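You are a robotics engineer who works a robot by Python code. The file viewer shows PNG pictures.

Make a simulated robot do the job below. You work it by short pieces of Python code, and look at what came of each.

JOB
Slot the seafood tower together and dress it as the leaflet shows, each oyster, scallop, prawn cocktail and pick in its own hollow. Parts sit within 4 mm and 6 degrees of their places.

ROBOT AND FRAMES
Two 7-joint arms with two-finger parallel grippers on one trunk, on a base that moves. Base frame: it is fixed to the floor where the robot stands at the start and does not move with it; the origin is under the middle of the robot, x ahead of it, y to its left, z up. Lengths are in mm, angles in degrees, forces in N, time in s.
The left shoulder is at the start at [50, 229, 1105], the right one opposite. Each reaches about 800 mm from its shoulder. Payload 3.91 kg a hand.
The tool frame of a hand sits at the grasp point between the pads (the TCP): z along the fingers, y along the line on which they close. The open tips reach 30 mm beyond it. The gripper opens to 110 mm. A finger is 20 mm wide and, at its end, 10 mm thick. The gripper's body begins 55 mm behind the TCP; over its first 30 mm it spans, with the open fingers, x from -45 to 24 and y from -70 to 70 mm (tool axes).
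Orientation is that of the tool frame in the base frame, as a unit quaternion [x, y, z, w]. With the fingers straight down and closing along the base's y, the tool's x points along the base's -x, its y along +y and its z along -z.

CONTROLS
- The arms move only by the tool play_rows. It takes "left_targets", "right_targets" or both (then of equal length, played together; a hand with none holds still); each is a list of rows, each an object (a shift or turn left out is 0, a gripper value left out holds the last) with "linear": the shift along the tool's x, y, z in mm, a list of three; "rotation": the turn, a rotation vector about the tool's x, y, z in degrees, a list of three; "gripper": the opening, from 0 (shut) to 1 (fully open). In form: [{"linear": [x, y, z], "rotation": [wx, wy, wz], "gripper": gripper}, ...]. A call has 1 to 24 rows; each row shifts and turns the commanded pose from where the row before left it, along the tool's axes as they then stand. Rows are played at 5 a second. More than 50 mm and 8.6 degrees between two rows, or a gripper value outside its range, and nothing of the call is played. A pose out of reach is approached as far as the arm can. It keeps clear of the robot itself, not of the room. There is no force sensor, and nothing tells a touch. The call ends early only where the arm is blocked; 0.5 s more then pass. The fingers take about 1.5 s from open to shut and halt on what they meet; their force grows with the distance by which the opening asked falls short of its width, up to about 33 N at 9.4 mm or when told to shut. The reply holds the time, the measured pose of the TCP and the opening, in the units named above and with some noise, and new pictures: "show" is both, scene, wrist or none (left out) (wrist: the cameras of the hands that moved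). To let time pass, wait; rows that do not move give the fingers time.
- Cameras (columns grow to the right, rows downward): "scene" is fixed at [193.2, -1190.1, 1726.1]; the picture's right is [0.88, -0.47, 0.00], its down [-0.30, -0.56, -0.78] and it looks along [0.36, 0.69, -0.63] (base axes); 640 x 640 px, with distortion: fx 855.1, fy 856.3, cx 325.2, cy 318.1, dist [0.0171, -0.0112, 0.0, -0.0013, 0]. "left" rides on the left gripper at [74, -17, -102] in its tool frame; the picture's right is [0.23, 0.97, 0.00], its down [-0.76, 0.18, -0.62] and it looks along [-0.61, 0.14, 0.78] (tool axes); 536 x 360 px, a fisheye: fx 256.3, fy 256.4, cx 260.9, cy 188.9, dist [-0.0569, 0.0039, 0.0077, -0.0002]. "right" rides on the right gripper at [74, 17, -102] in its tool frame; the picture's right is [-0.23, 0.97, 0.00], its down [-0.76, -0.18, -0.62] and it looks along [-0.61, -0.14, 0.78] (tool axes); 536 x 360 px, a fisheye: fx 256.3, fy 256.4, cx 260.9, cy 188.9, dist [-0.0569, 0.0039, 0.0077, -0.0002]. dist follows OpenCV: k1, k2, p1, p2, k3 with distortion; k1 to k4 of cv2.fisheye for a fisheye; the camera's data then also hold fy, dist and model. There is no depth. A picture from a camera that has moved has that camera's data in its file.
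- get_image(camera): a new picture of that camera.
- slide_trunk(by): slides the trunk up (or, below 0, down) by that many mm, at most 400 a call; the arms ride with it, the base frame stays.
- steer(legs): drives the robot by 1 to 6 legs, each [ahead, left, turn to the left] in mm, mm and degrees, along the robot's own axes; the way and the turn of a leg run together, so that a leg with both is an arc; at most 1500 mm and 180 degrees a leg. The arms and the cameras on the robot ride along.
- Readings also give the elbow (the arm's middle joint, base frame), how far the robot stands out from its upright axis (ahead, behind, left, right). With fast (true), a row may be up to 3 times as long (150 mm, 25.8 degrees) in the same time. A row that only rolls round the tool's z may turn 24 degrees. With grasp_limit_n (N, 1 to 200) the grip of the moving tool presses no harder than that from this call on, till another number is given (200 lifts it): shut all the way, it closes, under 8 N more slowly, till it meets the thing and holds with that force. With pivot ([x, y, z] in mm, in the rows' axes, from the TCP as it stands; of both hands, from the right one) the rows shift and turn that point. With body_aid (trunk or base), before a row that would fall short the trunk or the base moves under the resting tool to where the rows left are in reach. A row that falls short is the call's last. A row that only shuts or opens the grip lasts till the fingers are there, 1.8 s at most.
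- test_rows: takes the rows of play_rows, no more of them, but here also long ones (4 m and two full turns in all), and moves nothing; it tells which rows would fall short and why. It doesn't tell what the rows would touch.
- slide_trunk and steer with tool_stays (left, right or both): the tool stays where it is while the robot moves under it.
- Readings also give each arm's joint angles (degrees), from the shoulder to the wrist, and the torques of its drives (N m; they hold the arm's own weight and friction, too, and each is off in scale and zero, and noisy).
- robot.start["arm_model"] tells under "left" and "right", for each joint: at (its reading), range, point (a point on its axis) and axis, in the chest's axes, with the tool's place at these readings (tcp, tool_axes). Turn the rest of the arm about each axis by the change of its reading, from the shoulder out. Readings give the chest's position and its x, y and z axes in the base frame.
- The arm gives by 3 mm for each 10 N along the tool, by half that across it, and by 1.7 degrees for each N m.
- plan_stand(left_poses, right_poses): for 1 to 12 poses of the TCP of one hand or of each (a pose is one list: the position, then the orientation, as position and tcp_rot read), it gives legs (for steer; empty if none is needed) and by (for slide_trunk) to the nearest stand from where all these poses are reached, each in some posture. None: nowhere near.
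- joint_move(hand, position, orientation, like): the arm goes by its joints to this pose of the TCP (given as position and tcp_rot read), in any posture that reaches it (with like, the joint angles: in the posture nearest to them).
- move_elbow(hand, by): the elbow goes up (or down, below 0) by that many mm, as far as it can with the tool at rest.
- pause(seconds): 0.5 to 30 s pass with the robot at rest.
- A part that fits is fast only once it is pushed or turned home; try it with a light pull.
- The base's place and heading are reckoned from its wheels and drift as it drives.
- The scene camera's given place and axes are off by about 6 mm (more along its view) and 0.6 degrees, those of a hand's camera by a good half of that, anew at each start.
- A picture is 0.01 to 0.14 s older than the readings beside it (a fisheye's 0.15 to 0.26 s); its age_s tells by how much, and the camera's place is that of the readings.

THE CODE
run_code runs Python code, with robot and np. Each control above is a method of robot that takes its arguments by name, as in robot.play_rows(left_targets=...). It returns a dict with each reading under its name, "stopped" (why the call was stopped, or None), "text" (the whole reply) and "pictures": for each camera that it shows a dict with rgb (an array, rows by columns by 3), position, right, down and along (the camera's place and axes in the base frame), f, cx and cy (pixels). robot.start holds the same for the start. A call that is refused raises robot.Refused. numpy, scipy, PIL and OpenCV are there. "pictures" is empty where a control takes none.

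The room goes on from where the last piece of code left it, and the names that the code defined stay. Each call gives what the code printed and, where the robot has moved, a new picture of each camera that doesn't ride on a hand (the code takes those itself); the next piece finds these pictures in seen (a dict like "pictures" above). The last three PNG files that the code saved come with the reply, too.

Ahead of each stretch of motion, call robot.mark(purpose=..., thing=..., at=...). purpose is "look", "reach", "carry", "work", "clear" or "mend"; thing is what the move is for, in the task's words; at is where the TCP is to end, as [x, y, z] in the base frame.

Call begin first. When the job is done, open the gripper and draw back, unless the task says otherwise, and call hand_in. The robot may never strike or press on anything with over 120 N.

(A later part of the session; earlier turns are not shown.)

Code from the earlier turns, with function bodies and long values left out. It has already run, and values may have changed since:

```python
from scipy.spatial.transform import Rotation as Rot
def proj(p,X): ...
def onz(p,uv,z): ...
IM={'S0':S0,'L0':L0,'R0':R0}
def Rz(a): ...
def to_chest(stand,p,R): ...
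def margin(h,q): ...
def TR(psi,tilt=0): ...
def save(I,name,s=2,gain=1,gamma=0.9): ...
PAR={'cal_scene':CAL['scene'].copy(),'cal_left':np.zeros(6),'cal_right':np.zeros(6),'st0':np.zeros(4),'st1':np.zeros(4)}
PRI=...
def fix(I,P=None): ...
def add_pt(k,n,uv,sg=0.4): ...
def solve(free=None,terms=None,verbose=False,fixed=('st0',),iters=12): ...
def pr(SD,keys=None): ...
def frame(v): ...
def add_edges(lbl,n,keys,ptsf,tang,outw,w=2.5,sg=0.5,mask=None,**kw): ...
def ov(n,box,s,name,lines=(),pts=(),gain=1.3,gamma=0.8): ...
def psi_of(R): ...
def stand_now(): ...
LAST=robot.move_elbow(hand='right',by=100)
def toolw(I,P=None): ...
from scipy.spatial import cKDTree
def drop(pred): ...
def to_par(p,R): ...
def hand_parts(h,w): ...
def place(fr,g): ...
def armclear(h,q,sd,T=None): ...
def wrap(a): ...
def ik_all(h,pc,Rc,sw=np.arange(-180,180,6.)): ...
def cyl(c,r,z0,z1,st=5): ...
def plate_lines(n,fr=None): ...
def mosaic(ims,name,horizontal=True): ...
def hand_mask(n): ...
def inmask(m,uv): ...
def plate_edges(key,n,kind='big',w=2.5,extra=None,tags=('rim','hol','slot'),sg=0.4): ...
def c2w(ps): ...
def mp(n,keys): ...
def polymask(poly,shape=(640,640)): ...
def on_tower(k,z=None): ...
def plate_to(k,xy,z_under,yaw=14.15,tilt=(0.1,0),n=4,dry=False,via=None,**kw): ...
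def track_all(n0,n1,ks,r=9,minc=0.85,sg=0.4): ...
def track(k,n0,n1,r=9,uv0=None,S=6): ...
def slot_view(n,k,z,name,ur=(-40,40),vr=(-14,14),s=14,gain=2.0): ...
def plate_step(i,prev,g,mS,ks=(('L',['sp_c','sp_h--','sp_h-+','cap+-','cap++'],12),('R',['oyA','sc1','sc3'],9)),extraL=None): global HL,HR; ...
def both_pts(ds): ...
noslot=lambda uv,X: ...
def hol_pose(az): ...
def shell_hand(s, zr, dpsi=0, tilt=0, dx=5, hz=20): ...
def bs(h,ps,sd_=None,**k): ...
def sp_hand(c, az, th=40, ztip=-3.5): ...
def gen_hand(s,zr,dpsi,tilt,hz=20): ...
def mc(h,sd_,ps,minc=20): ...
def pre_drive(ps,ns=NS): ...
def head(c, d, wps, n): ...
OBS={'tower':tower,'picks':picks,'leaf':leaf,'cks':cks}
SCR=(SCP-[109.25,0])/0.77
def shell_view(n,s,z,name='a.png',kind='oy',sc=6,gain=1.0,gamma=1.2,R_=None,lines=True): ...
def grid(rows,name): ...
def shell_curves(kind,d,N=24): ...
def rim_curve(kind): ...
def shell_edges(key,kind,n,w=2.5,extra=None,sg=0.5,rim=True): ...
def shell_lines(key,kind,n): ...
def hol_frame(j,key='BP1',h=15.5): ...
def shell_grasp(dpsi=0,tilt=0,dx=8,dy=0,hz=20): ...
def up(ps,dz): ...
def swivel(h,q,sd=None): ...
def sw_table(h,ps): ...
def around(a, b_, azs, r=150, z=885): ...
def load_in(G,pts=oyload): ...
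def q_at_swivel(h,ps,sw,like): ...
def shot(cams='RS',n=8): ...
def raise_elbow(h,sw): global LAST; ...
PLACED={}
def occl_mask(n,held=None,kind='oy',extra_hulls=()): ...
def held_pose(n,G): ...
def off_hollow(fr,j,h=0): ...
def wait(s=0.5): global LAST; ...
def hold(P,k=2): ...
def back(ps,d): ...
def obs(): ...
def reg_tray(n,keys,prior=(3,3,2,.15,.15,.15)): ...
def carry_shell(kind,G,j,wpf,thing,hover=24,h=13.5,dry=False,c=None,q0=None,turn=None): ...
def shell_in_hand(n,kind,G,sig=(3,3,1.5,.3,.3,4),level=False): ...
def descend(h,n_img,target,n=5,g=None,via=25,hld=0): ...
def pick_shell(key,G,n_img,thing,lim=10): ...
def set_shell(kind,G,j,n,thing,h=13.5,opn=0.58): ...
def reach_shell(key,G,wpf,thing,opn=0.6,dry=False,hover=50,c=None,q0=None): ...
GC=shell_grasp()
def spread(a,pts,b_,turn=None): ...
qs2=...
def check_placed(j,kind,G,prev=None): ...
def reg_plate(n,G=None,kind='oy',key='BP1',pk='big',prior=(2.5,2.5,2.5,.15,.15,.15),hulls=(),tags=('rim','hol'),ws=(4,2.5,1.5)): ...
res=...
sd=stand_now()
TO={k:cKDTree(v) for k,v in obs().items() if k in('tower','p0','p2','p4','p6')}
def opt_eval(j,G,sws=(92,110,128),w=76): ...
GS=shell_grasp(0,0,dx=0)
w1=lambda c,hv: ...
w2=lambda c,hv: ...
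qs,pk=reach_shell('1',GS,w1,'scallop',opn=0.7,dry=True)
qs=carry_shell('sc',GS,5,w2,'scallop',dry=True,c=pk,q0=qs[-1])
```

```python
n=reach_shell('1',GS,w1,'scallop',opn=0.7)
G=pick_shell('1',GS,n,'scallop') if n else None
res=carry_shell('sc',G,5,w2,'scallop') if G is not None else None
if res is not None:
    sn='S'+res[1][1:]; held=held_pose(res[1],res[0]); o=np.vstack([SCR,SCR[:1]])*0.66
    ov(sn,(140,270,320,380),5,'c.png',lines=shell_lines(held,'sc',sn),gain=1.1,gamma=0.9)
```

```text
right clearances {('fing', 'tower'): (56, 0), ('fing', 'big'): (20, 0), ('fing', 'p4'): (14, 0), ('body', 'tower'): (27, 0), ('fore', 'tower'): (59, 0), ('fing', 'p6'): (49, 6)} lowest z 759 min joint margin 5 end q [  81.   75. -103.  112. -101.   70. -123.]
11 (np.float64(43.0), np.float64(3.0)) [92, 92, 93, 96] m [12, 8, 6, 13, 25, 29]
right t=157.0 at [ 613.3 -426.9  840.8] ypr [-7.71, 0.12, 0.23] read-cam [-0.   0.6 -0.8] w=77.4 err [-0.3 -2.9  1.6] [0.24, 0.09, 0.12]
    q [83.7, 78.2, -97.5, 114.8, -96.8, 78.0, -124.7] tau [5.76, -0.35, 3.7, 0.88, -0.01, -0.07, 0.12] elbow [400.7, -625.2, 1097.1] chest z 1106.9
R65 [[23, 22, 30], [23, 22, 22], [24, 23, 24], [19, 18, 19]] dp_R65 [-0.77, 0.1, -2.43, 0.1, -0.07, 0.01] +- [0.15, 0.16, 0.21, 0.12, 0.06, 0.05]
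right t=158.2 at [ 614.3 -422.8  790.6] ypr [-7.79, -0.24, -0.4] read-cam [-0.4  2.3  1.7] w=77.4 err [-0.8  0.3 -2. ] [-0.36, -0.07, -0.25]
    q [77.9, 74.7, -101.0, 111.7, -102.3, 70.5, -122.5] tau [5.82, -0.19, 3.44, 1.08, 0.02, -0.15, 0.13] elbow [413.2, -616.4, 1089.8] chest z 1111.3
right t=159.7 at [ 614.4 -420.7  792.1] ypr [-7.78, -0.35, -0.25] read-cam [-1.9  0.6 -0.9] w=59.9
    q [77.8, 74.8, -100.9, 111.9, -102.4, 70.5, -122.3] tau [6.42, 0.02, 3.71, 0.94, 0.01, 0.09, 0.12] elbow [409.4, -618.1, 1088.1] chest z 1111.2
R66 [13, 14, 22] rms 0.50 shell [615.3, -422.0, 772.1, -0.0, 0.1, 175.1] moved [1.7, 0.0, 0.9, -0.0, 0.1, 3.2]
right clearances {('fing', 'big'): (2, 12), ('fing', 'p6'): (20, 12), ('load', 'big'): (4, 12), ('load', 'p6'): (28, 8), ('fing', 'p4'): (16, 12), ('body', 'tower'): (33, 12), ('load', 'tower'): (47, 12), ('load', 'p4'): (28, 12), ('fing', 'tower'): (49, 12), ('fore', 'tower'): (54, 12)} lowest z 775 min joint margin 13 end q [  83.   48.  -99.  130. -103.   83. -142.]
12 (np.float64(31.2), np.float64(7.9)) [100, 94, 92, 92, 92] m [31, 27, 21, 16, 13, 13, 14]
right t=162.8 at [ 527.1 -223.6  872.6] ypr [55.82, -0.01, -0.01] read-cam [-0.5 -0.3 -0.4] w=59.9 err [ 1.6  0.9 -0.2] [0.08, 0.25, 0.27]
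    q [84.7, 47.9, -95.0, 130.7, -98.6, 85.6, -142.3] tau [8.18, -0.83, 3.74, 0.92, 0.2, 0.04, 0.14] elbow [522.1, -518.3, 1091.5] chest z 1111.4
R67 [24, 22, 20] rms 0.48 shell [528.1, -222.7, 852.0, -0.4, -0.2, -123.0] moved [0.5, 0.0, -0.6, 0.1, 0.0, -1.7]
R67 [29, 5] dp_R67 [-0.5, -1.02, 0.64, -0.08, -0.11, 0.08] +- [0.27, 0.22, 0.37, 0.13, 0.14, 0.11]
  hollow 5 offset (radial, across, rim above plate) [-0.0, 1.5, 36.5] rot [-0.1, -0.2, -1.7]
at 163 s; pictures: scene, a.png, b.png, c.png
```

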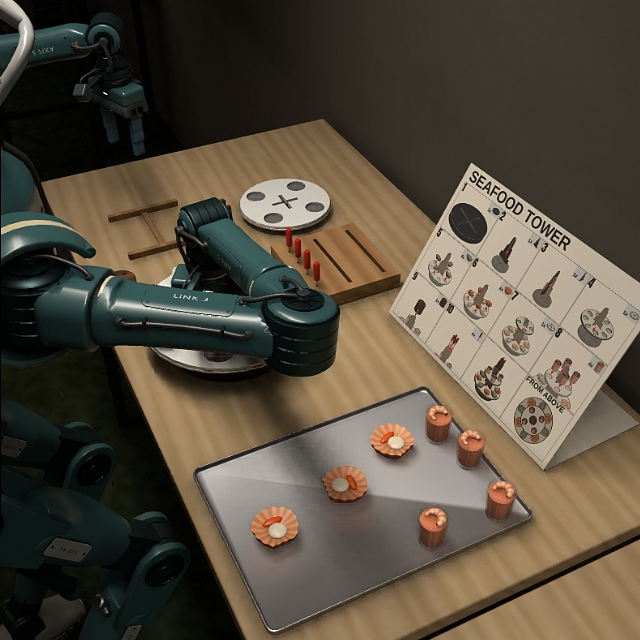

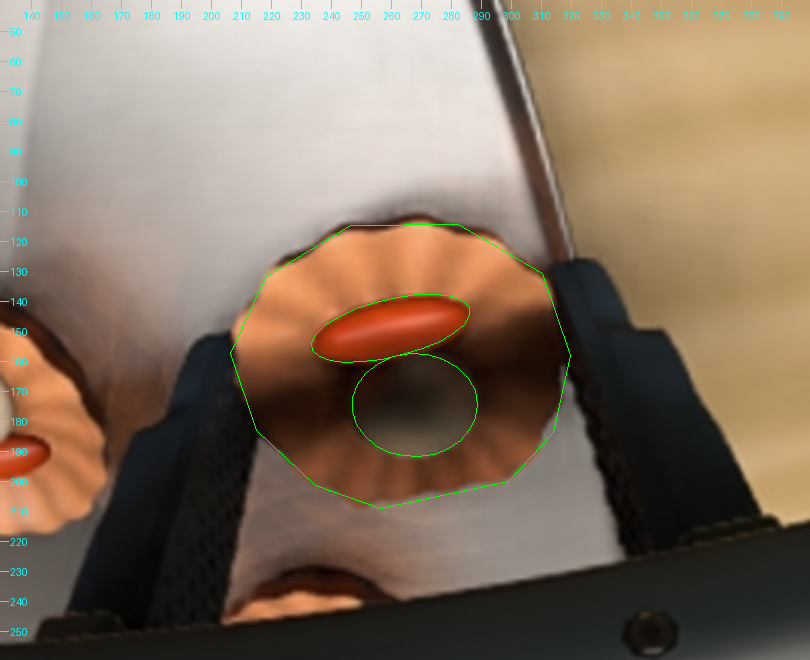

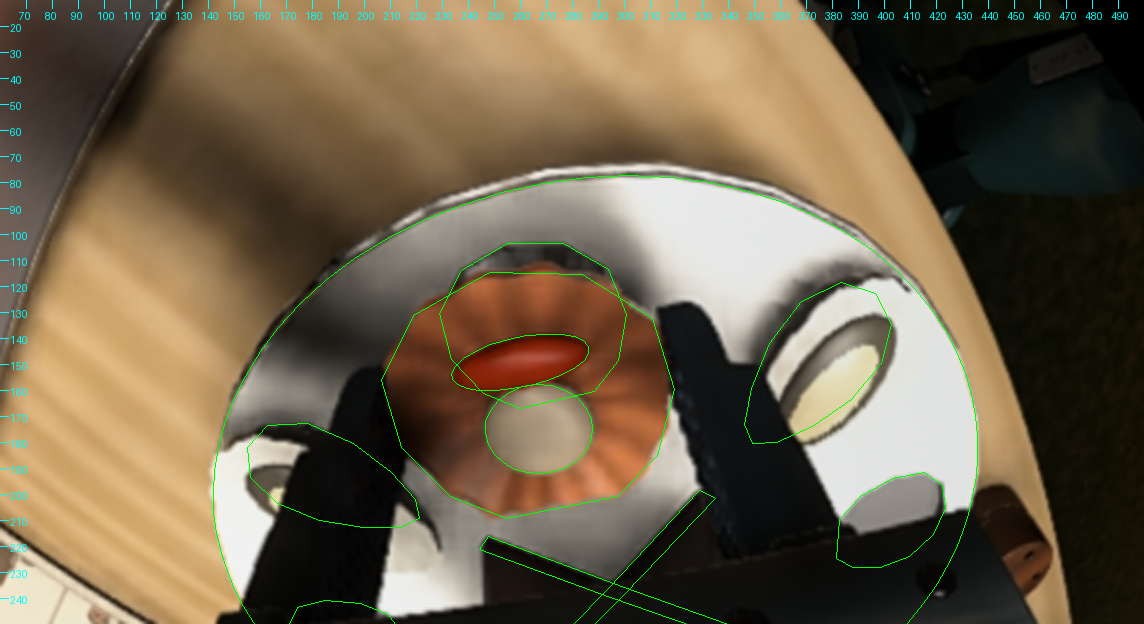

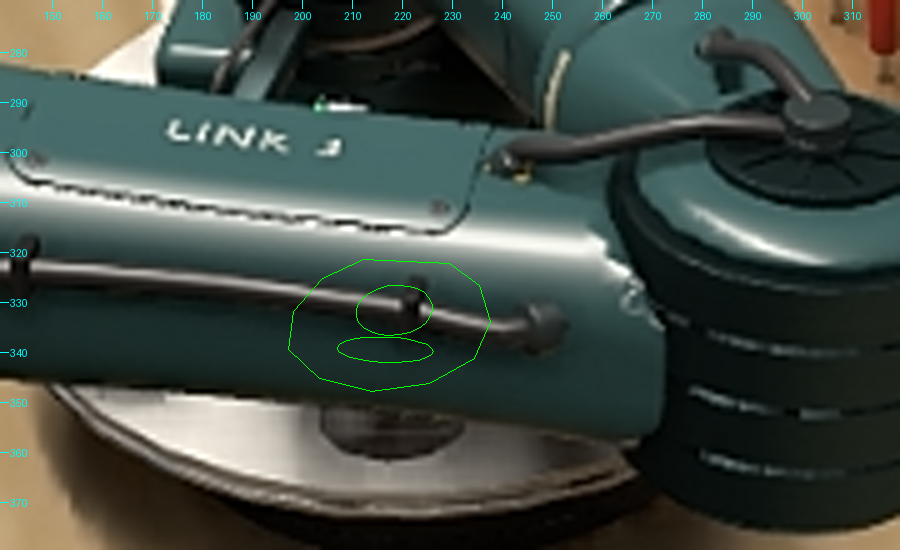

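```python
def reg_plate(n,G=None,kind='oy',key='BP1',pk='big',prior=(2.5,2.5,2.5,.15,.15,.15),hulls=(),tags=('rim','hol'),ws=(4,2.5,1.5)):
    held=None
    if G is not None:
        p,R=toolw(IM[n]); Rs=R@G[1].T; held=(p-Rs@G[0],Rs)
    m=occl_mask(n,held,kind,hulls); PRI['dp_'+n]=(np.zeros(6),np.array(prior))
    keep=dict(PLACED); PLACED.clear(); m2=occl_mask(n,held,kind,hulls); PLACED.update(keep)
    for rep in range(3):
        c_=[int(x) for x in plate_edges(key,n,pk,w=ws[rep],extra=lambda uv,X:~inmask(m,uv),tags=tags,sg=0.5)]
        for j,(fr,kd) in PLACED.items():
            PAR['PLC%d'%j]=to_par(*fr); c_.append(sum(shell_edges('PLC%d'%j,kd,n,w=min(ws[rep],3),extra=lambda uv,X:~inmask(m2,uv),sg=1.2,rim=False)))
        SD=solve(free=['dp_'+n],verbose=rep==2)
    drop(lambda l:l[0]=='edge' and l[2]==n); print(n,c_,end=' '); pr(SD)
reg_plate('R67',res[0],'sc'); off_hollow(held_pose('R67',res[0]),5)
ok=set_shell('sc',res[0],5,res[1],'scallop',opn=0.66)
```

```text
R67 [32, 5, 0, 4, 0, 30] dp_R67 [-0.15, -1.3, 0.51, -0.02, -0.12, 0.19] +- [0.23, 0.19, 0.28, 0.12, 0.13, 0.09]
  hollow 5 offset (radial, across, rim above plate) [0.0, 1.9, 36.3] rot [-0.2, -0.2, -1.6]
right t=164.1 at [ 524.5 -224.2  850.9] ypr [57.3, 0.06, -0.46] read-cam [-0.8  0.5  1.2] w=59.9 err [-0.8 -1.6  1.1] [-0.35, -0.11, -0.08]
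    q [82.5, 47.5, -96.2, 130.6, -101.9, 84.7, -143.2] tau [7.38, -1.06, 3.03, 0.88, 0.01, -0.13, 0.11] elbow [516.2, -518.1, 1074.1] chest z 1106.8
R68 [24, 22, 21] rms 0.50 shell [525.5, -223.6, 830.5, 0.1, -0.2, -121.6] moved [-0.1, -0.1, 0.2, 0.1, 0.1, -0.1]
R68 [26, 0, 0, 6, 0, 27] dp_R68 [0.25, -0.98, -0.15, -0.06, -0.04, 0.14] +- [0.23, 0.19, 0.27, 0.14, 0.13, 0.11]
  hollow 5 offset (radial, across, rim above plate) [1.6, 0.4, 14.1] rot [0.3, -0.3, -0.2]
right t=164.7 at [ 524.7 -224.3  850. ] ypr [57.34, 0.08, -0.41] read-cam [-0.1 -0.9  1.2] w=72.5
    q [82.4, 47.5, -96.3, 130.5, -102.0, 84.6, -143.2] tau [7.65, -1.38, 3.43, 0.95, 0.08, 0.08, 0.12] elbow [516.2, -518.1, 1074.1] chest z 1106.7
R69 [24, 22, 28] rms 0.48 shell [525.8, -223.7, 830.6, 0.1, -0.2, -121.9] moved [0.2, -0.0, 1.0, 0.0, 0.0, -0.4]
R69 [27, 0, 0, 0, 0, 20] dp_R69 [-0.18, -0.59, -0.57, -0.03, -0.03, 0.14] +- [0.24, 0.21, 0.38, 0.14, 0.14, 0.12]
  hollow 5 offset (radial, across, rim above plate) [1.5, 0.1, 13.9] rot [0.2, -0.2, -0.5]
at 165 s; pictures: scene, c.png
```

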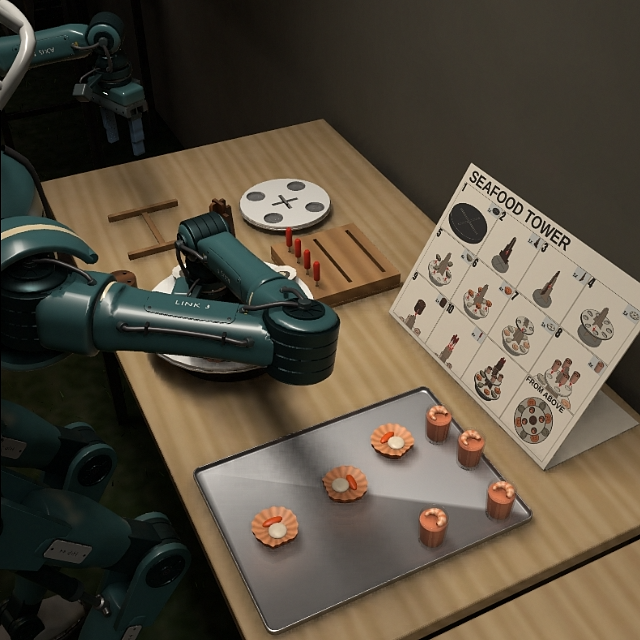

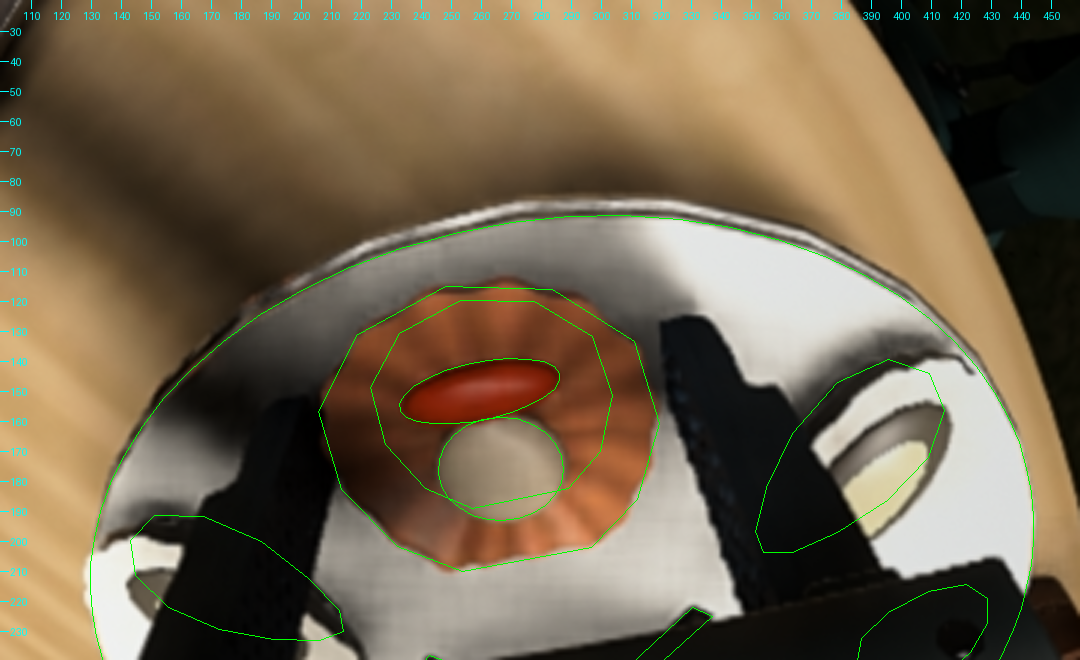

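```python
def hol_frame(j,key='BP1',h=15.5):
    p,R=frame(PAR[key]); Q=R@Rz(45*j); return (p+Q@np.array([106.65 if j%2==0 else 108.6,0,h]),Q)
G2_=shell_grasp(0,10,dx=0,hz=22)
w1=lambda c,hv:[up(c,50)]+spread(up(c,50),[(600,-350,895)],up(hv,25))+[hv]
def w2(c,hv):
    l=up(c,70); flat=(up(hv,30)[0],TR(psi_of(hv[1])[0],0))
    return [l]+spread((l[0],TR(psi_of(l[1])[0],3)),[(560,-310,900),(478,-205,905),(460,-135,900)],flat)[:-1]+[up(hv,12),hv]
qs,pk=reach_shell('2',G2_,w1,'scallop',opn=0.7,dry=True); qs=carry_shell('sc',G2_,3,w2,'scallop',dry=True,c=pk,q0=qs[-1])
```

```text
right clearances {('fing', 'tower'): (54, 0), ('fing', 'big'): (17, 0), ('fing', 'p6'): (17, 0), ('fing', 'p4'): (13, 0), ('fing', 'p5'): (8, 0), ('body', 'tower'): (34, 0), ('fore', 'tower'): (59, 0), ('fing', 'cks'): (11, 18), ('body', 'cks'): (39, 19)} lowest z 759 min joint margin 12 end q [  77.   68.  -96.   95. -107.   75.  -69.]
19 (np.float64(26.1), np.float64(8.4)) [91, 90, 91, 91, 92, 93, 96] m [13, 12, 13, 15, 18, 23, 28, 29, 29, 33]
right clearances {('fing', 'cks'): (13, 0), ('body', 'cks'): (52, 0), ('load', 'cks'): (14, 0), ('fing', 'big'): (4, 16), ('fing', 'p6'): (43, 7), ('load', 'big'): (4, 16), ('load', 'p6'): (48, 7), ('load', 'p5'): (31, 9), ('fing', 'p5'): (42, 8), ('body', 'tower'): (25, 11), ('load', 'p4'): (26, 13), ('fing', 'tower'): (30, 11), ('fing', 'p4'): (18, 16), ('load', 'tower'): (40, 12), ('fing', 'p2'): (16, 16), ('fore', 'tower'): (29, 16), ('load', 'p2'): (26, 16)} lowest z 773 min joint margin 6 end q [  84.   10.  -98.  116. -104.   92.  -32.]
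16 (np.float64(40.9), np.float64(5.8)) [98, 93, 91, 89, 88, 91] m [38, 30, 27, 18, 10, 6, 13, 20, 23]
at 165 s; pictures: none, as the robot has not moved
```

```python
a=[ov('S41',(415,395,490,480),8,'a.png',gain=1.2,gamma=0.9),ov('S41',(410,470,525,555),8,'a.png',gain=1.2,gamma=0.9)]
mosaic(a,'a.png')
b_=[ov('R43',(330,70,490,175),6,'b.png',gain=1.0,gamma=1.1)]
save(IM['R55'],'c.png',s=2.4)
```

```text
at 165 s; pictures: a.png, b.png, c.png
```

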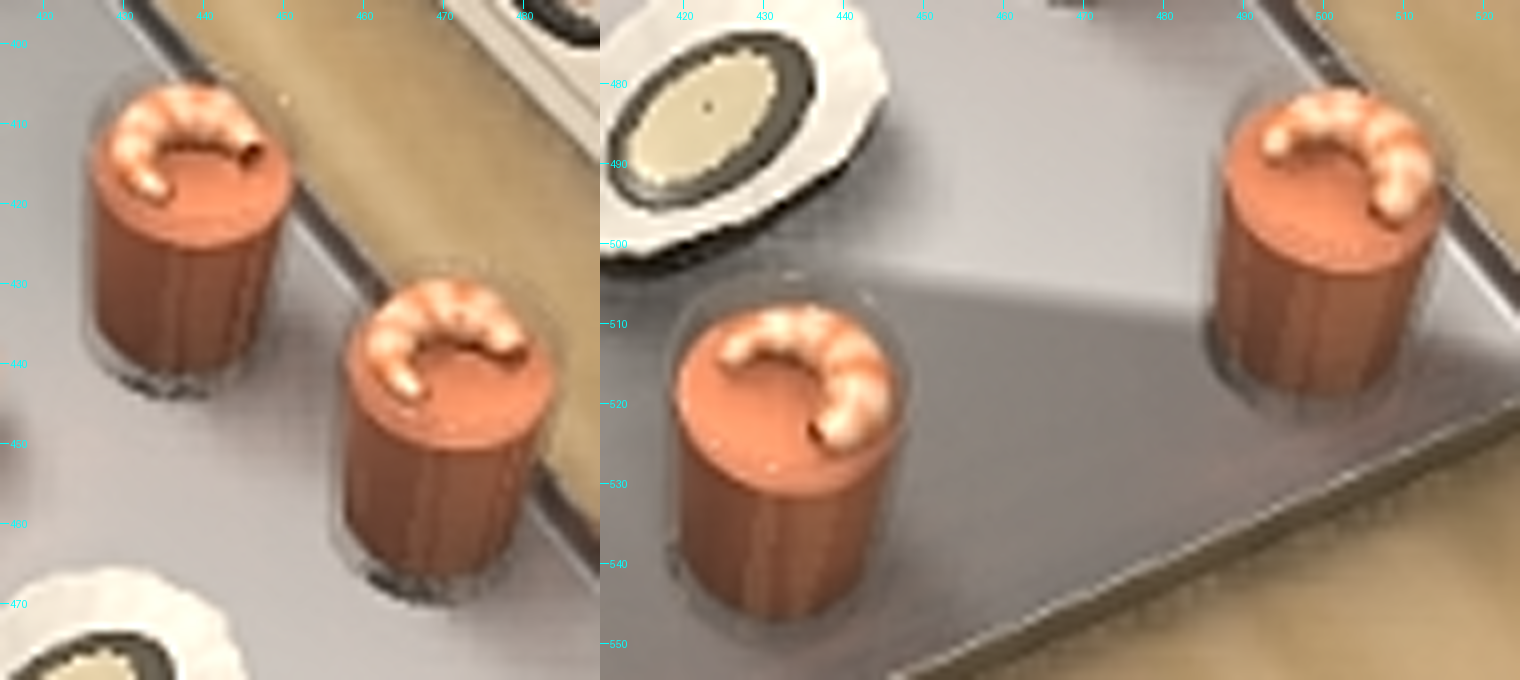

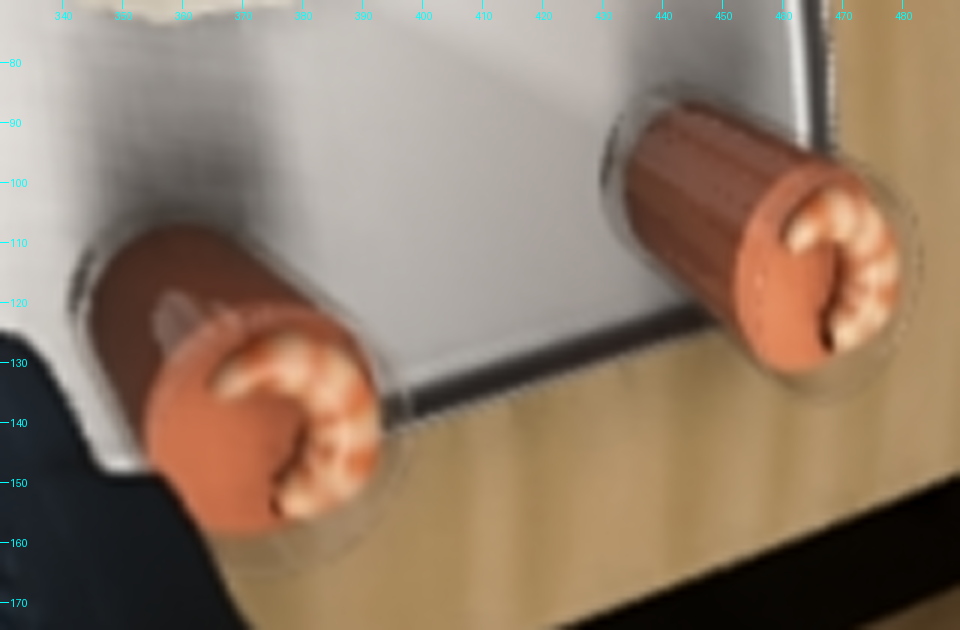

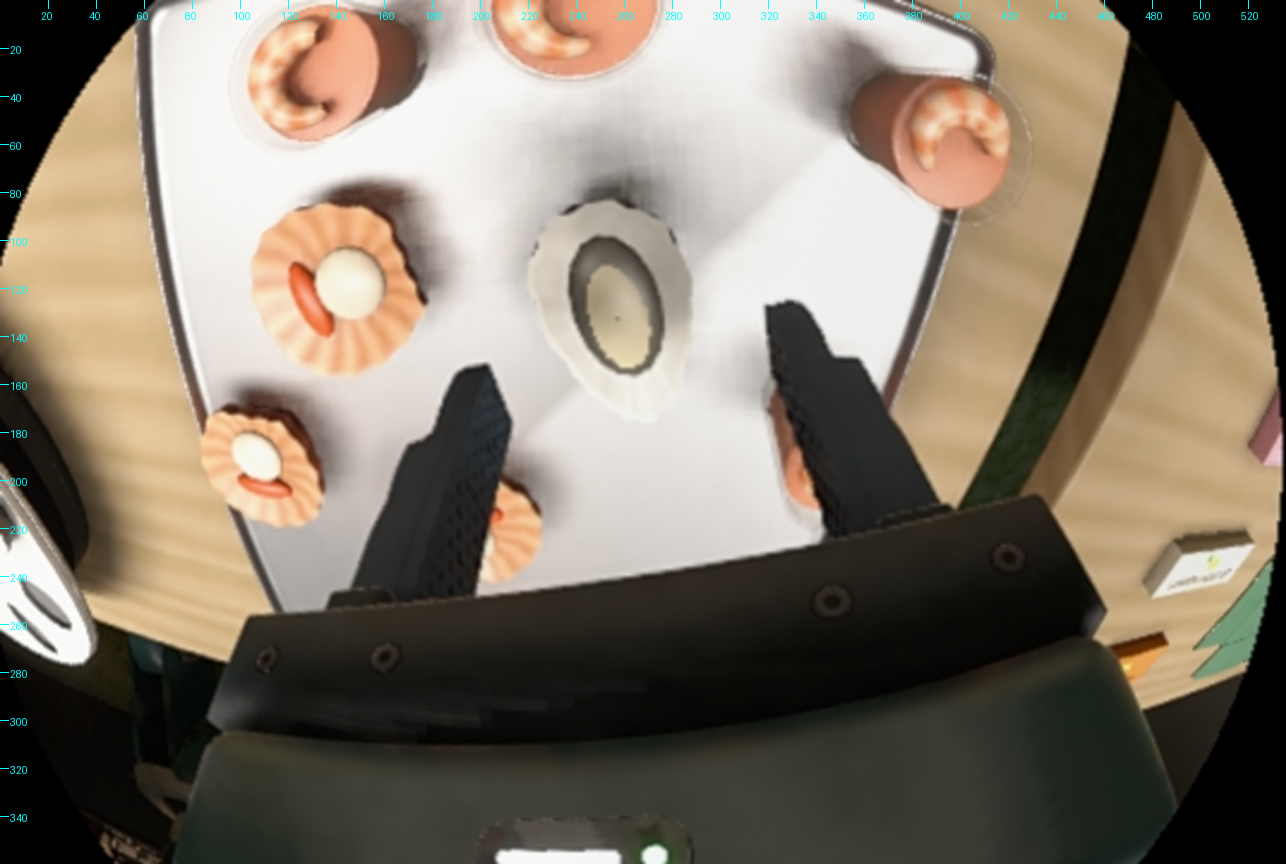

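```python
Fs=fix(IM['S41']); 
for k,uv,uv2 in (('4',(433,520.3),(373.5,139.5)),('3',(500.8,493),(465.5,114))):
    PAR['X_t']=np.array([700,-650,795.]); add_pt('t','S41',uv); add_pt('t','R43',uv2); solve(free=['X_t']); print(k,PAR['X_t']); drop(lambda l:l[0]=='pt' and l[1]=='t')
zc=PAR['X_t'][2]
PAR['ckdim']=np.array([19.,15.5,40.]); PRI['ckdim']=(PAR['ckdim'].copy(),np.array([2,2,5.]))   # sauce top radius, bottom radius, depth
for k,uv in (('1',(438.3,416.7)),('2',(470.4,441.6)),('3',(500.8,493)),('4',(433,520.3))):
    PAR['ck'+k]=np.r_[np.ravel(onz(Fs,uv,zc)),0,0,0]; PRI['ck'+k]=(PAR['ck'+k].copy(),np.array([5,5,1.,.01,.01,.01]))
def ck_edges(key,n,w=2.5,sg=0.5,extra=None,N=32):
    an=np.radians(np.arange(N)*360/N); D=np.stack([np.cos(an),np.sin(an),0*an],1); T=np.stack([-np.sin(an),np.cos(an),0*an],1); p,R=frame(PAR[key]); hm=hand_mask(n)
    def pts(P):
        p,R=frame(P[key]); return p+(D*P['ckdim'][0])@R.T
    return int(add_edges(key,n,[key,'ckdim'],pts,T@R.T,D@R.T,w=w,sg=sg,mask=lambda uv,X:~inmask(hm,uv)&(True if extra is None else extra(uv,X)),pol=0,mode='near',thr=4))
CV={'1':['S41','R55'],'2':['S41','R55'],'3':['S41','R43','R55'],'4':['S41','R43']}
for rep in range(3):
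    for k in CV:
        for n in CV[k]: ck_edges('ck'+k,n,w=(3,2,1.5)[rep])
    SD=solve(free=['ck'+k for k in CV]+['ckdim'],verbose=rep==2)
pr(SD); drop(lambda l:l[0]=='edge' and l[1].startswith('ck'))
def ring(fr,r,z,n):
    an=np.radians(np.arange(0,361,10)); return proj(fix(IM[n]),fr[0]+np.stack([r*np.cos(an),r*np.sin(an),0*an+z],1)@fr[1].T)
def ck_lines(fr,n,rings=None):
    fr=frame(PAR[fr]) if isinstance(fr,str) else fr; return [ring(fr,r,z,n) for r,z in (rings or [(PAR['ckdim'][0],0),(21,8),(17.5,751-zc)])]
a=[ov('S41',(415,395,490,480),8,'a.png',gain=1.2,gamma=0.9,lines=ck_lines('ck1','S41')+ck_lines('ck2','S41')),ov('S41',(410,470,525,555),8,'a.png',gain=1.2,gamma=0.9,lines=ck_lines('ck3','S41')+ck_lines('ck4','S41'))]
mosaic(a,'a.png')
ov('R43',(330,70,490,175),7,'b.png',gain=1.0,gamma=1.1,lines=ck_lines('ck3','R43')+ck_lines('ck4','R43'))
ov('R55',(80,0,450,110),4,'c.png',gain=1.0,gamma=1.6,lines=sum([ck_lines('ck'+k,'R55') for k in '123'],[]))
```

```text
4 [ 653.8 -644.   792.8]
3 [ 760.4 -650.7  793.4]
ck1 [766.96, -490.24, 793.43, 0.0, 0.0, 0.0] +- [0.09, 0.18, 0.31, 0.01, 0.01, 0.01]
ck2 [778.69, -555.11, 794.92, 0.0, 0.0, 0.0] +- [0.11, 0.11, 0.27, 0.01, 0.01, 0.01]
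ck3 [760.92, -650.92, 793.76, 0.0, -0.0, 0.0] +- [0.08, 0.1, 0.14, 0.01, 0.01, 0.01]
ck4 [653.59, -643.69, 794.0, 0.0, -0.0, -0.0] +- [0.15, 0.12, 0.2, 0.01, 0.01, 0.01]
ckdim [18.38, 15.5, 40.0] +- [0.04, 2.0, 5.0]
at 165 s; pictures: a.png, b.png, c.png
```

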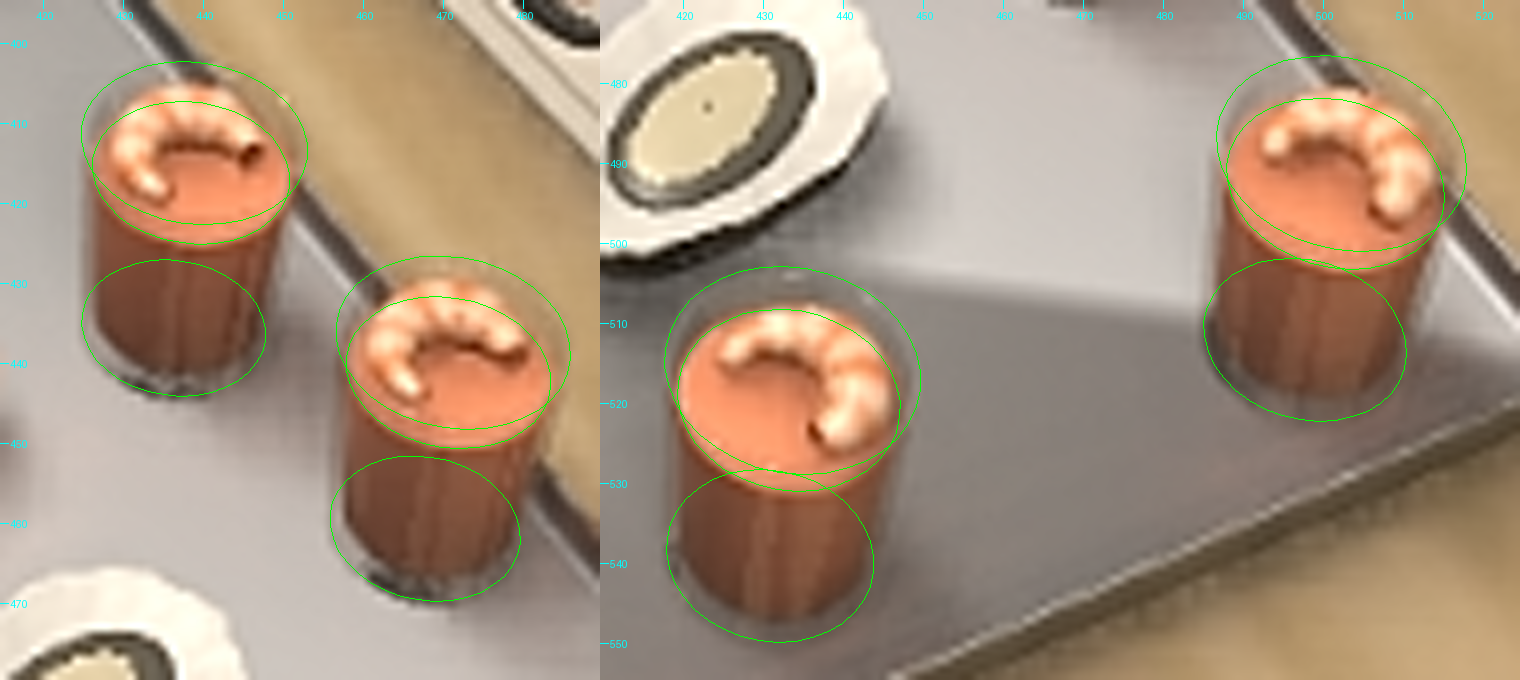

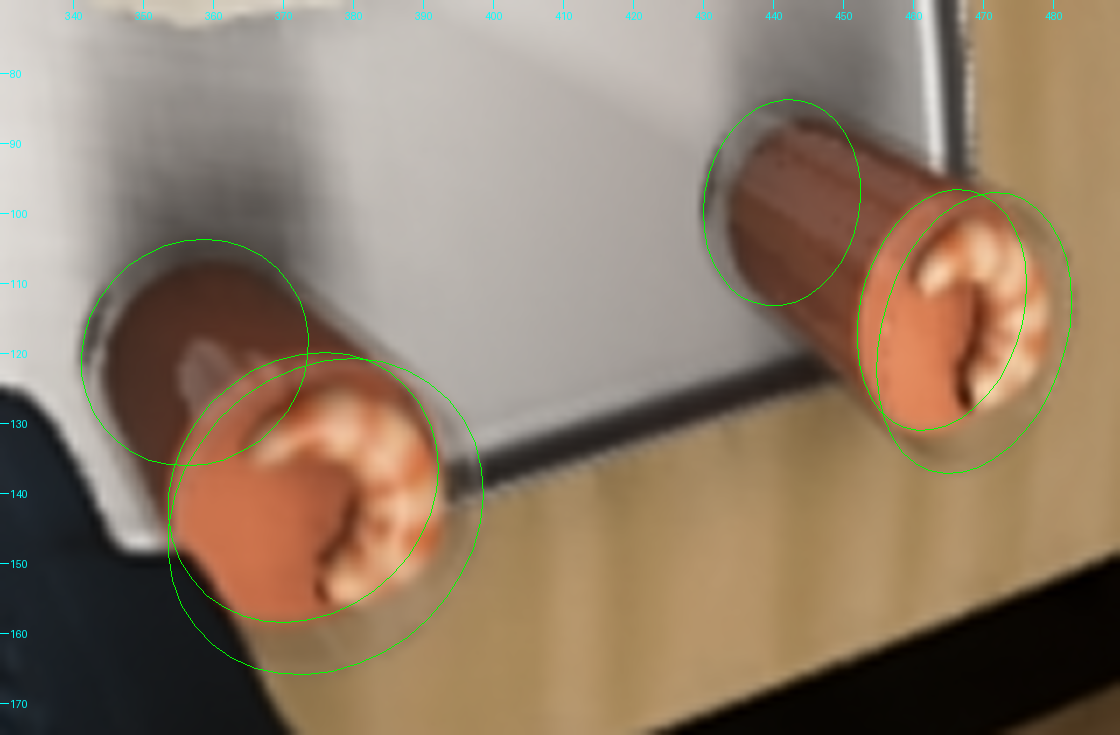

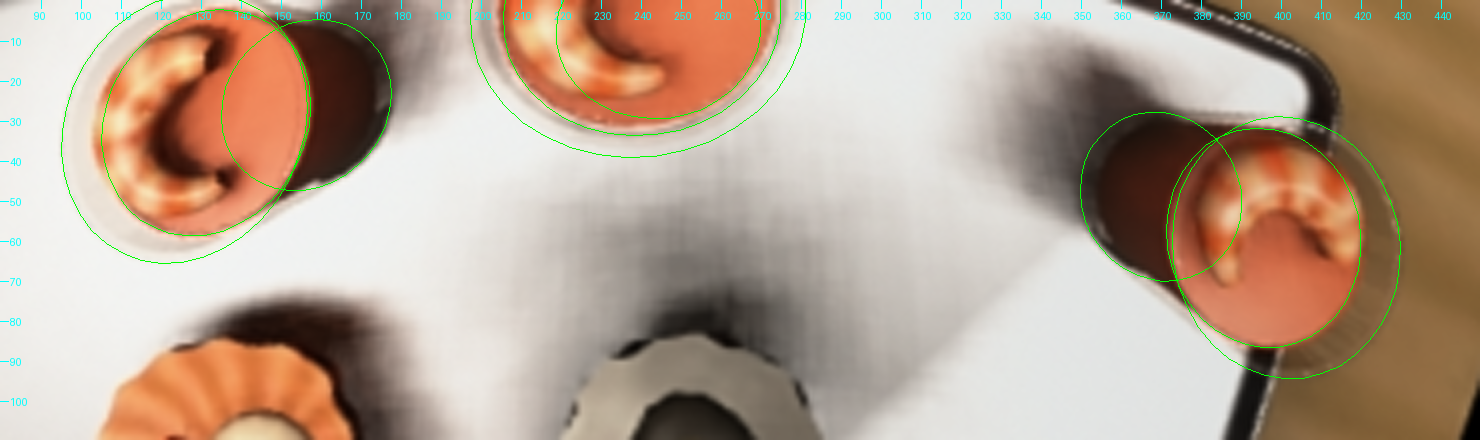

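```python
PAR['ck2'][:3]=[778.2,-554.0,793.8]
OBS['cks']=np.vstack([cyl(PAR['ck'+k][:2],20.5,751,803) for k in '1234'])
n=reach_shell('2',G2_,w1,'scallop',opn=0.7)
G=pick_shell('2',G2_,n,'scallop') if n else None
res=carry_shell('sc',G,3,w2,'scallop') if G is not None else None
if res is not None:
    q=np.array(LAST['right_joint angles']); print('swivel',swivel('right',q),'forearm clearance',armclear('right',q,stand_now()))
    sn='S'+res[1][1:]; held=held_pose(res[1],res[0])
    ov(sn,(120,240,240,340),7,'c.png',lines=shell_lines(held,'sc',sn),gain=1.1,gamma=0.9)
```

```text
right clearances {('fing', 'tower'): (54, 0), ('fing', 'big'): (17, 0), ('fing', 'p6'): (17, 0), ('fing', 'p4'): (13, 0), ('fing', 'p5'): (8, 0), ('body', 'tower'): (34, 0), ('fore', 'tower'): (59, 0), ('fing', 'cks'): (11, 19), ('body', 'cks'): (47, 19)} lowest z 759 min joint margin 12 end q [  77.   68.  -96.   95. -107.   75.  -69.]
19 (np.float64(26.1), np.float64(8.4)) [91, 90, 91, 91, 92, 93, 96] m [13, 12, 13, 15, 18, 23, 28, 29, 29, 33]
right t=169.1 at [ 694.3 -472.7  839. ] ypr [-70.54, -10.11, -0.06] read-cam [-0.3 -0.3  0.5] w=76.8 err [ 2.   0.  -1.7] [-0.13, 0.02, 0.05]
    q [80.9, 70.2, -92.7, 97.7, -104.2, 82.7, -69.6] tau [7.34, 0.07, 4.13, 0.24, -0.2, -0.03, 0.07] elbow [434.7, -603.3, 1084.0] chest z 1103.4
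R70 [[24, 22, 33], [24, 23, 31], [24, 23, 33]] dp_R70 [-1.11, -1.63, -1.9, 0.1, -0.06, -0.28] +- [0.13, 0.21, 0.29, 0.14, 0.08, 0.06]
right t=170.4 at [ 692.2 -469.4  794.5] ypr [-70.2, -9.74, 0.33] read-cam [-0.5  0.9  1.2] w=76.8 err [-2.   0.5  0.8] [0.43, -0.12, -0.12]
    q [76.0, 68.4, -94.3, 95.7, -106.6, 76.4, -68.6] tau [7.86, -0.01, 4.09, 0.82, -0.2, 0.17, 0.12] elbow [437.8, -599.7, 1071.1] chest z 1103.4
right t=172.1 at [ 692.  -469.2  794.6] ypr [-70.21, -9.74, 0.35] read-cam [-0.5  1.   1.1] w=59.8
    q [76.0, 68.4, -94.3, 95.8, -106.7, 76.4, -68.4] tau [7.93, 0.29, 4.1, 0.55, -0.1, 0.06, 0.1] elbow [437.8, -599.7, 1071.1] chest z 1103.4
R71 [24, 21, 20] rms 0.58 shell [693.0, -476.3, 770.7, 0.1, -0.0, 109.5] moved [0.6, -2.4, -1.2, 0.1, -0.0, -0.1]
right clearances {('fing', 'cks'): (17, 0), ('load', 'cks'): (22, 0), ('fing', 'big'): (5, 16), ('fing', 'p6'): (44, 7), ('load', 'big'): (4, 16), ('load', 'p6'): (48, 7), ('fing', 'p5'): (42, 8), ('load', 'p5'): (30, 9), ('body', 'tower'): (26, 11), ('load', 'p4'): (25, 13), ('fing', 'tower'): (30, 11), ('fing', 'p4'): (19, 16), ('load', 'tower'): (39, 12), ('fing', 'p2'): (17, 16), ('fore', 'tower'): (29, 16), ('load', 'p2'): (26, 16)} lowest z 777 min joint margin 6 end q [  84.   10.  -97.  117. -104.   93.  -31.]
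16 (np.float64(40.7), np.float64(5.7)) [97, 92, 90, 88, 87, 90] m [37, 29, 26, 17, 9, 6, 13, 19, 22]
right t=175.8 at [484.4 -68.8 878.4] ypr [-31.15, -9.7, 0.01] read-cam [-0.2 -0.2  0.8] w=59.8 err [-0.4  1.2  1.7] [-0.29, 0.12, 0.04]
    q [87.8, 9.7, -95.0, 116.9, -99.4, 94.5, -31.3] tau [8.66, -1.21, 3.9, 0.69, -0.15, 0.08, 0.13] elbow [573.3, -321.7, 1088.0] chest z 1102.2
R72 [24, 22, 19] rms 0.53 shell [489.6, -72.5, 855.0, 0.6, -0.1, 148.5] moved [-0.2, 0.2, 0.3, 0.1, 0.1, 0.0]
R72 [41, 9, 26, 0, 0, 13, 0] dp_R72 [0.11, -0.71, -0.22, -0.02, -0.03, 0.08] +- [0.16, 0.21, 0.22, 0.11, 0.11, 0.09]
  hollow 3 offset (radial, across, rim above plate) [0.4, 0.2, 38.4] rot [0.5, 0.1, -0.2]
swivel 91 forearm clearance 45.79075446741693
at 176 s; pictures: scene, a.png, b.png, c.png
```

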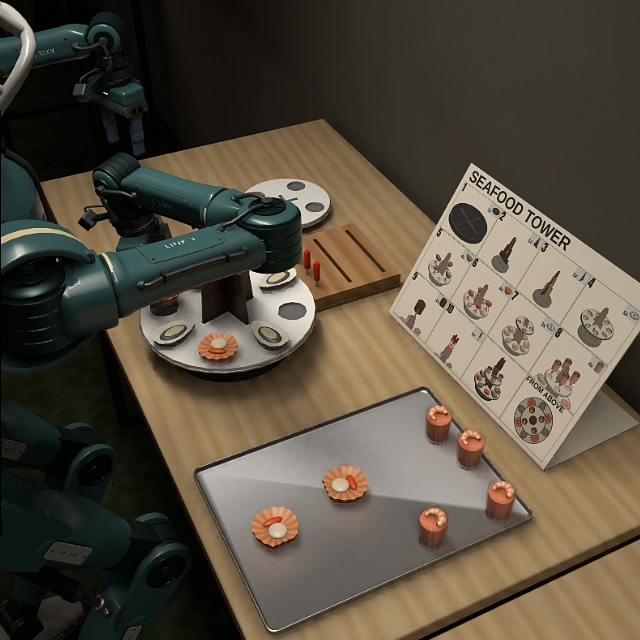

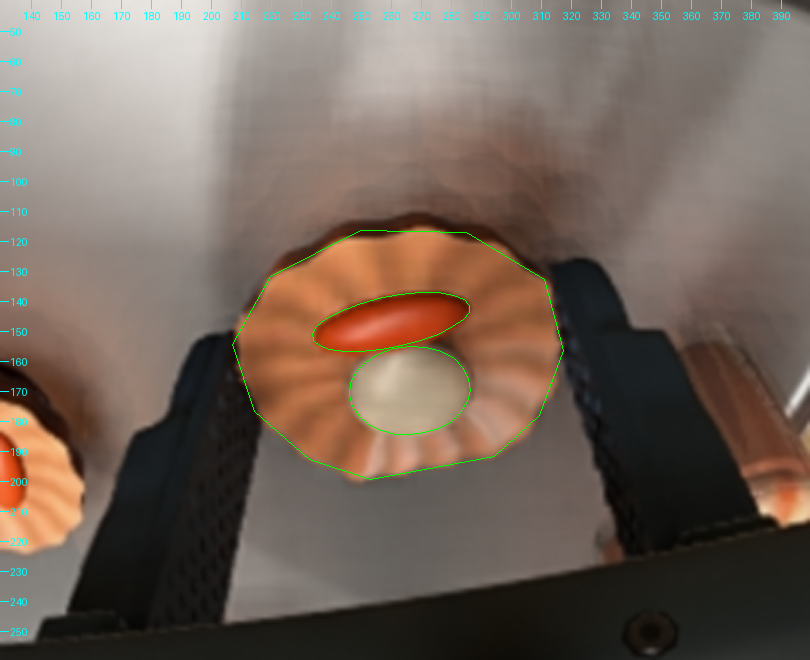

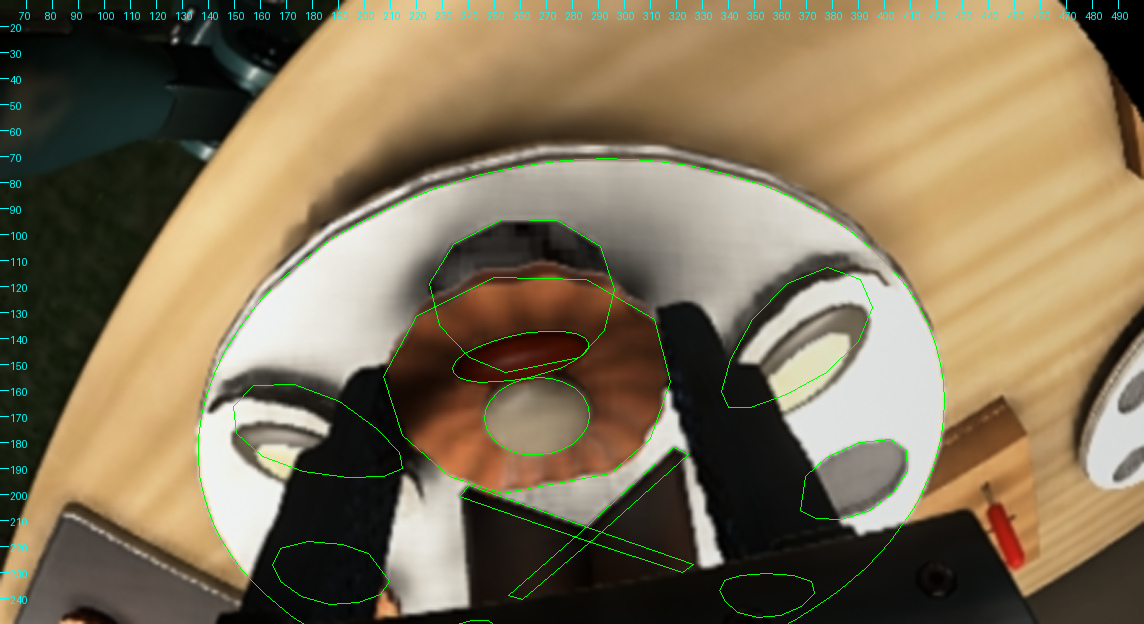

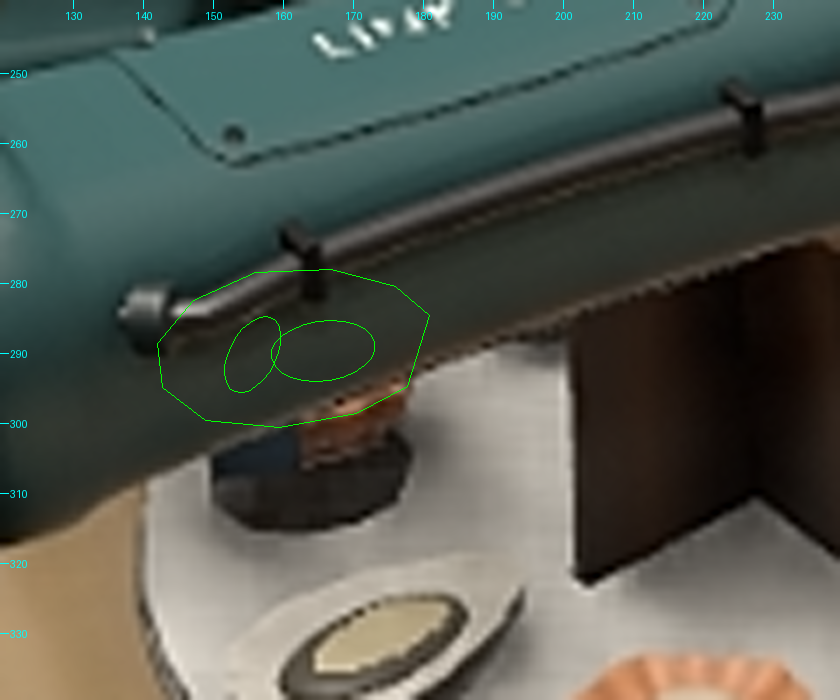

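```python
ok=set_shell('sc',res[0],3,res[1],'scallop',opn=0.66)
G3_=shell_grasp(-58,22,dx=0,hz=24)
def w1(c,hv):
    l=up(c,55); flat=(up(hv,50)[0],TR(psi_of(hv[1])[0]+20,12))
    return [l]+spread((l[0],TR(psi_of(l[1])[0],0)),[(460,-135,905),(478,-205,905),(530,-330,905)],flat)[:-1]+[up(hv,30),hv]
w2=lambda c,hv:[up(c,70)]+spread(up(c,70),[(650,-300,890),(722,-170,892),(700,-75,892)],up(hv,14))+[hv]
if ok:
    qs,pk=reach_shell('4',G3_,w1,'scallop',opn=0.72,dry=True); qs=carry_shell('sc',G3_,1,w2,'scallop',dry=True,c=pk,q0=qs[-1])
```

```text
right t=177.1 at [484.8 -69.9 854.5] ypr [-31.13, -9.51, 0.89] read-cam [0.6 0.7 2.4] w=59.8 err [-0.  -0.9  0.9] [0.33, -0.07, -0.02]
    q [85.5, 10.2, -97.8, 116.8, -103.5, 92.0, -31.2] tau [8.21, -1.36, 2.95, 0.07, -0.34, 0.38, 0.1] elbow [572.5, -326.2, 1073.0] chest z 1102.3
R73 [24, 23, 21] rms 0.55 shell [490.0, -73.4, 831.0, -0.2, -0.2, 148.5] moved [-0.0, -0.0, -0.0, 0.1, 0.0, -0.1]
R73 [36, 2, 26, 0, 0, 13, 0] dp_R73 [0.61, -0.34, -0.76, -0.07, 0.08, 0.11] +- [0.17, 0.22, 0.2, 0.1, 0.11, 0.11]
  hollow 3 offset (radial, across, rim above plate) [-0.6, 0.2, 13.8] rot [-0.1, -0.1, -0.1]
right t=177.7 at [486.8 -70.6 852.1] ypr [-31.32, -9.54, 0.82] read-cam [-1.2  1.7  1.6] w=72.7
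    q [85.4, 10.3, -98.0, 116.7, -103.7, 91.8, -31.3] tau [8.67, -1.23, 3.94, 0.92, -0.16, 0.11, 0.12] elbow [572.6, -326.8, 1073.3] chest z 1102.1
R74 [24, 22, 26] rms 0.53 shell [491.2, -73.7, 830.6, -0.0, -0.1, 148.5] moved [-0.9, 0.5, 2.0, 0.1, 0.1, 0.1]
R74 [35, 0, 18, 0, 0, 5, 0] dp_R74 [-0.57, 0.05, -0.25, 0.04, 0.06, 0.17] +- [0.18, 0.23, 0.24, 0.11, 0.13, 0.12]
  hollow 3 offset (radial, across, rim above plate) [-0.6, 0.1, 13.9] rot [-0.0, -0.0, -0.1]
right clearances {('fing', 'tower'): (18, 4), ('fing', 'big'): (18, 0), ('fing', 'p2'): (13, 0), ('fing', 'p4'): (14, 0), ('fing', 'p3'): (10, 0), ('body', 'tower'): (22, 4), ('fore', 'tower'): (37, 0), ('fing', 'p5'): (44, 6), ('cam', 'tower'): (48, 7), ('fing', 'p6'): (56, 7)} lowest z 760 min joint margin 5 end q [  76.   93. -104.  121. -101.   87.    9.]
18 (np.float64(42.5), np.float64(8.7)) [91, 88, 89, 90, 93, 96, 106] m [22, 20, 9, 5, 7, 7, 9, 14, 16, 23]
right clearances {('fing', 'big'): (4, 19), ('fing', 'p6'): (29, 9), ('load', 'big'): (4, 19), ('load', 'p6'): (23, 10), ('fing', 'p0'): (15, 19), ('load', 'p0'): (23, 15), ('load', 'tower'): (37, 15), ('load', 'picks'): (52, 14), ('fing', 'tower'): (32, 16), ('body', 'tower'): (25, 19), ('fore', 'tower'): (17, 19), ('load', 'p2'): (29, 19), ('fing', 'p2'): (50, 19)} lowest z 773 min joint margin 12 end q [ 82.   4. -91.  57. -76.  95.  63.]
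19 (np.float64(40.1), np.float64(2.0)) [105, 96, 93, 91, 90, 89, 87] m [22, 15, 13, 13, 12, 12, 12, 12, 16, 19]
at 178 s; pictures: scene, c.png
```

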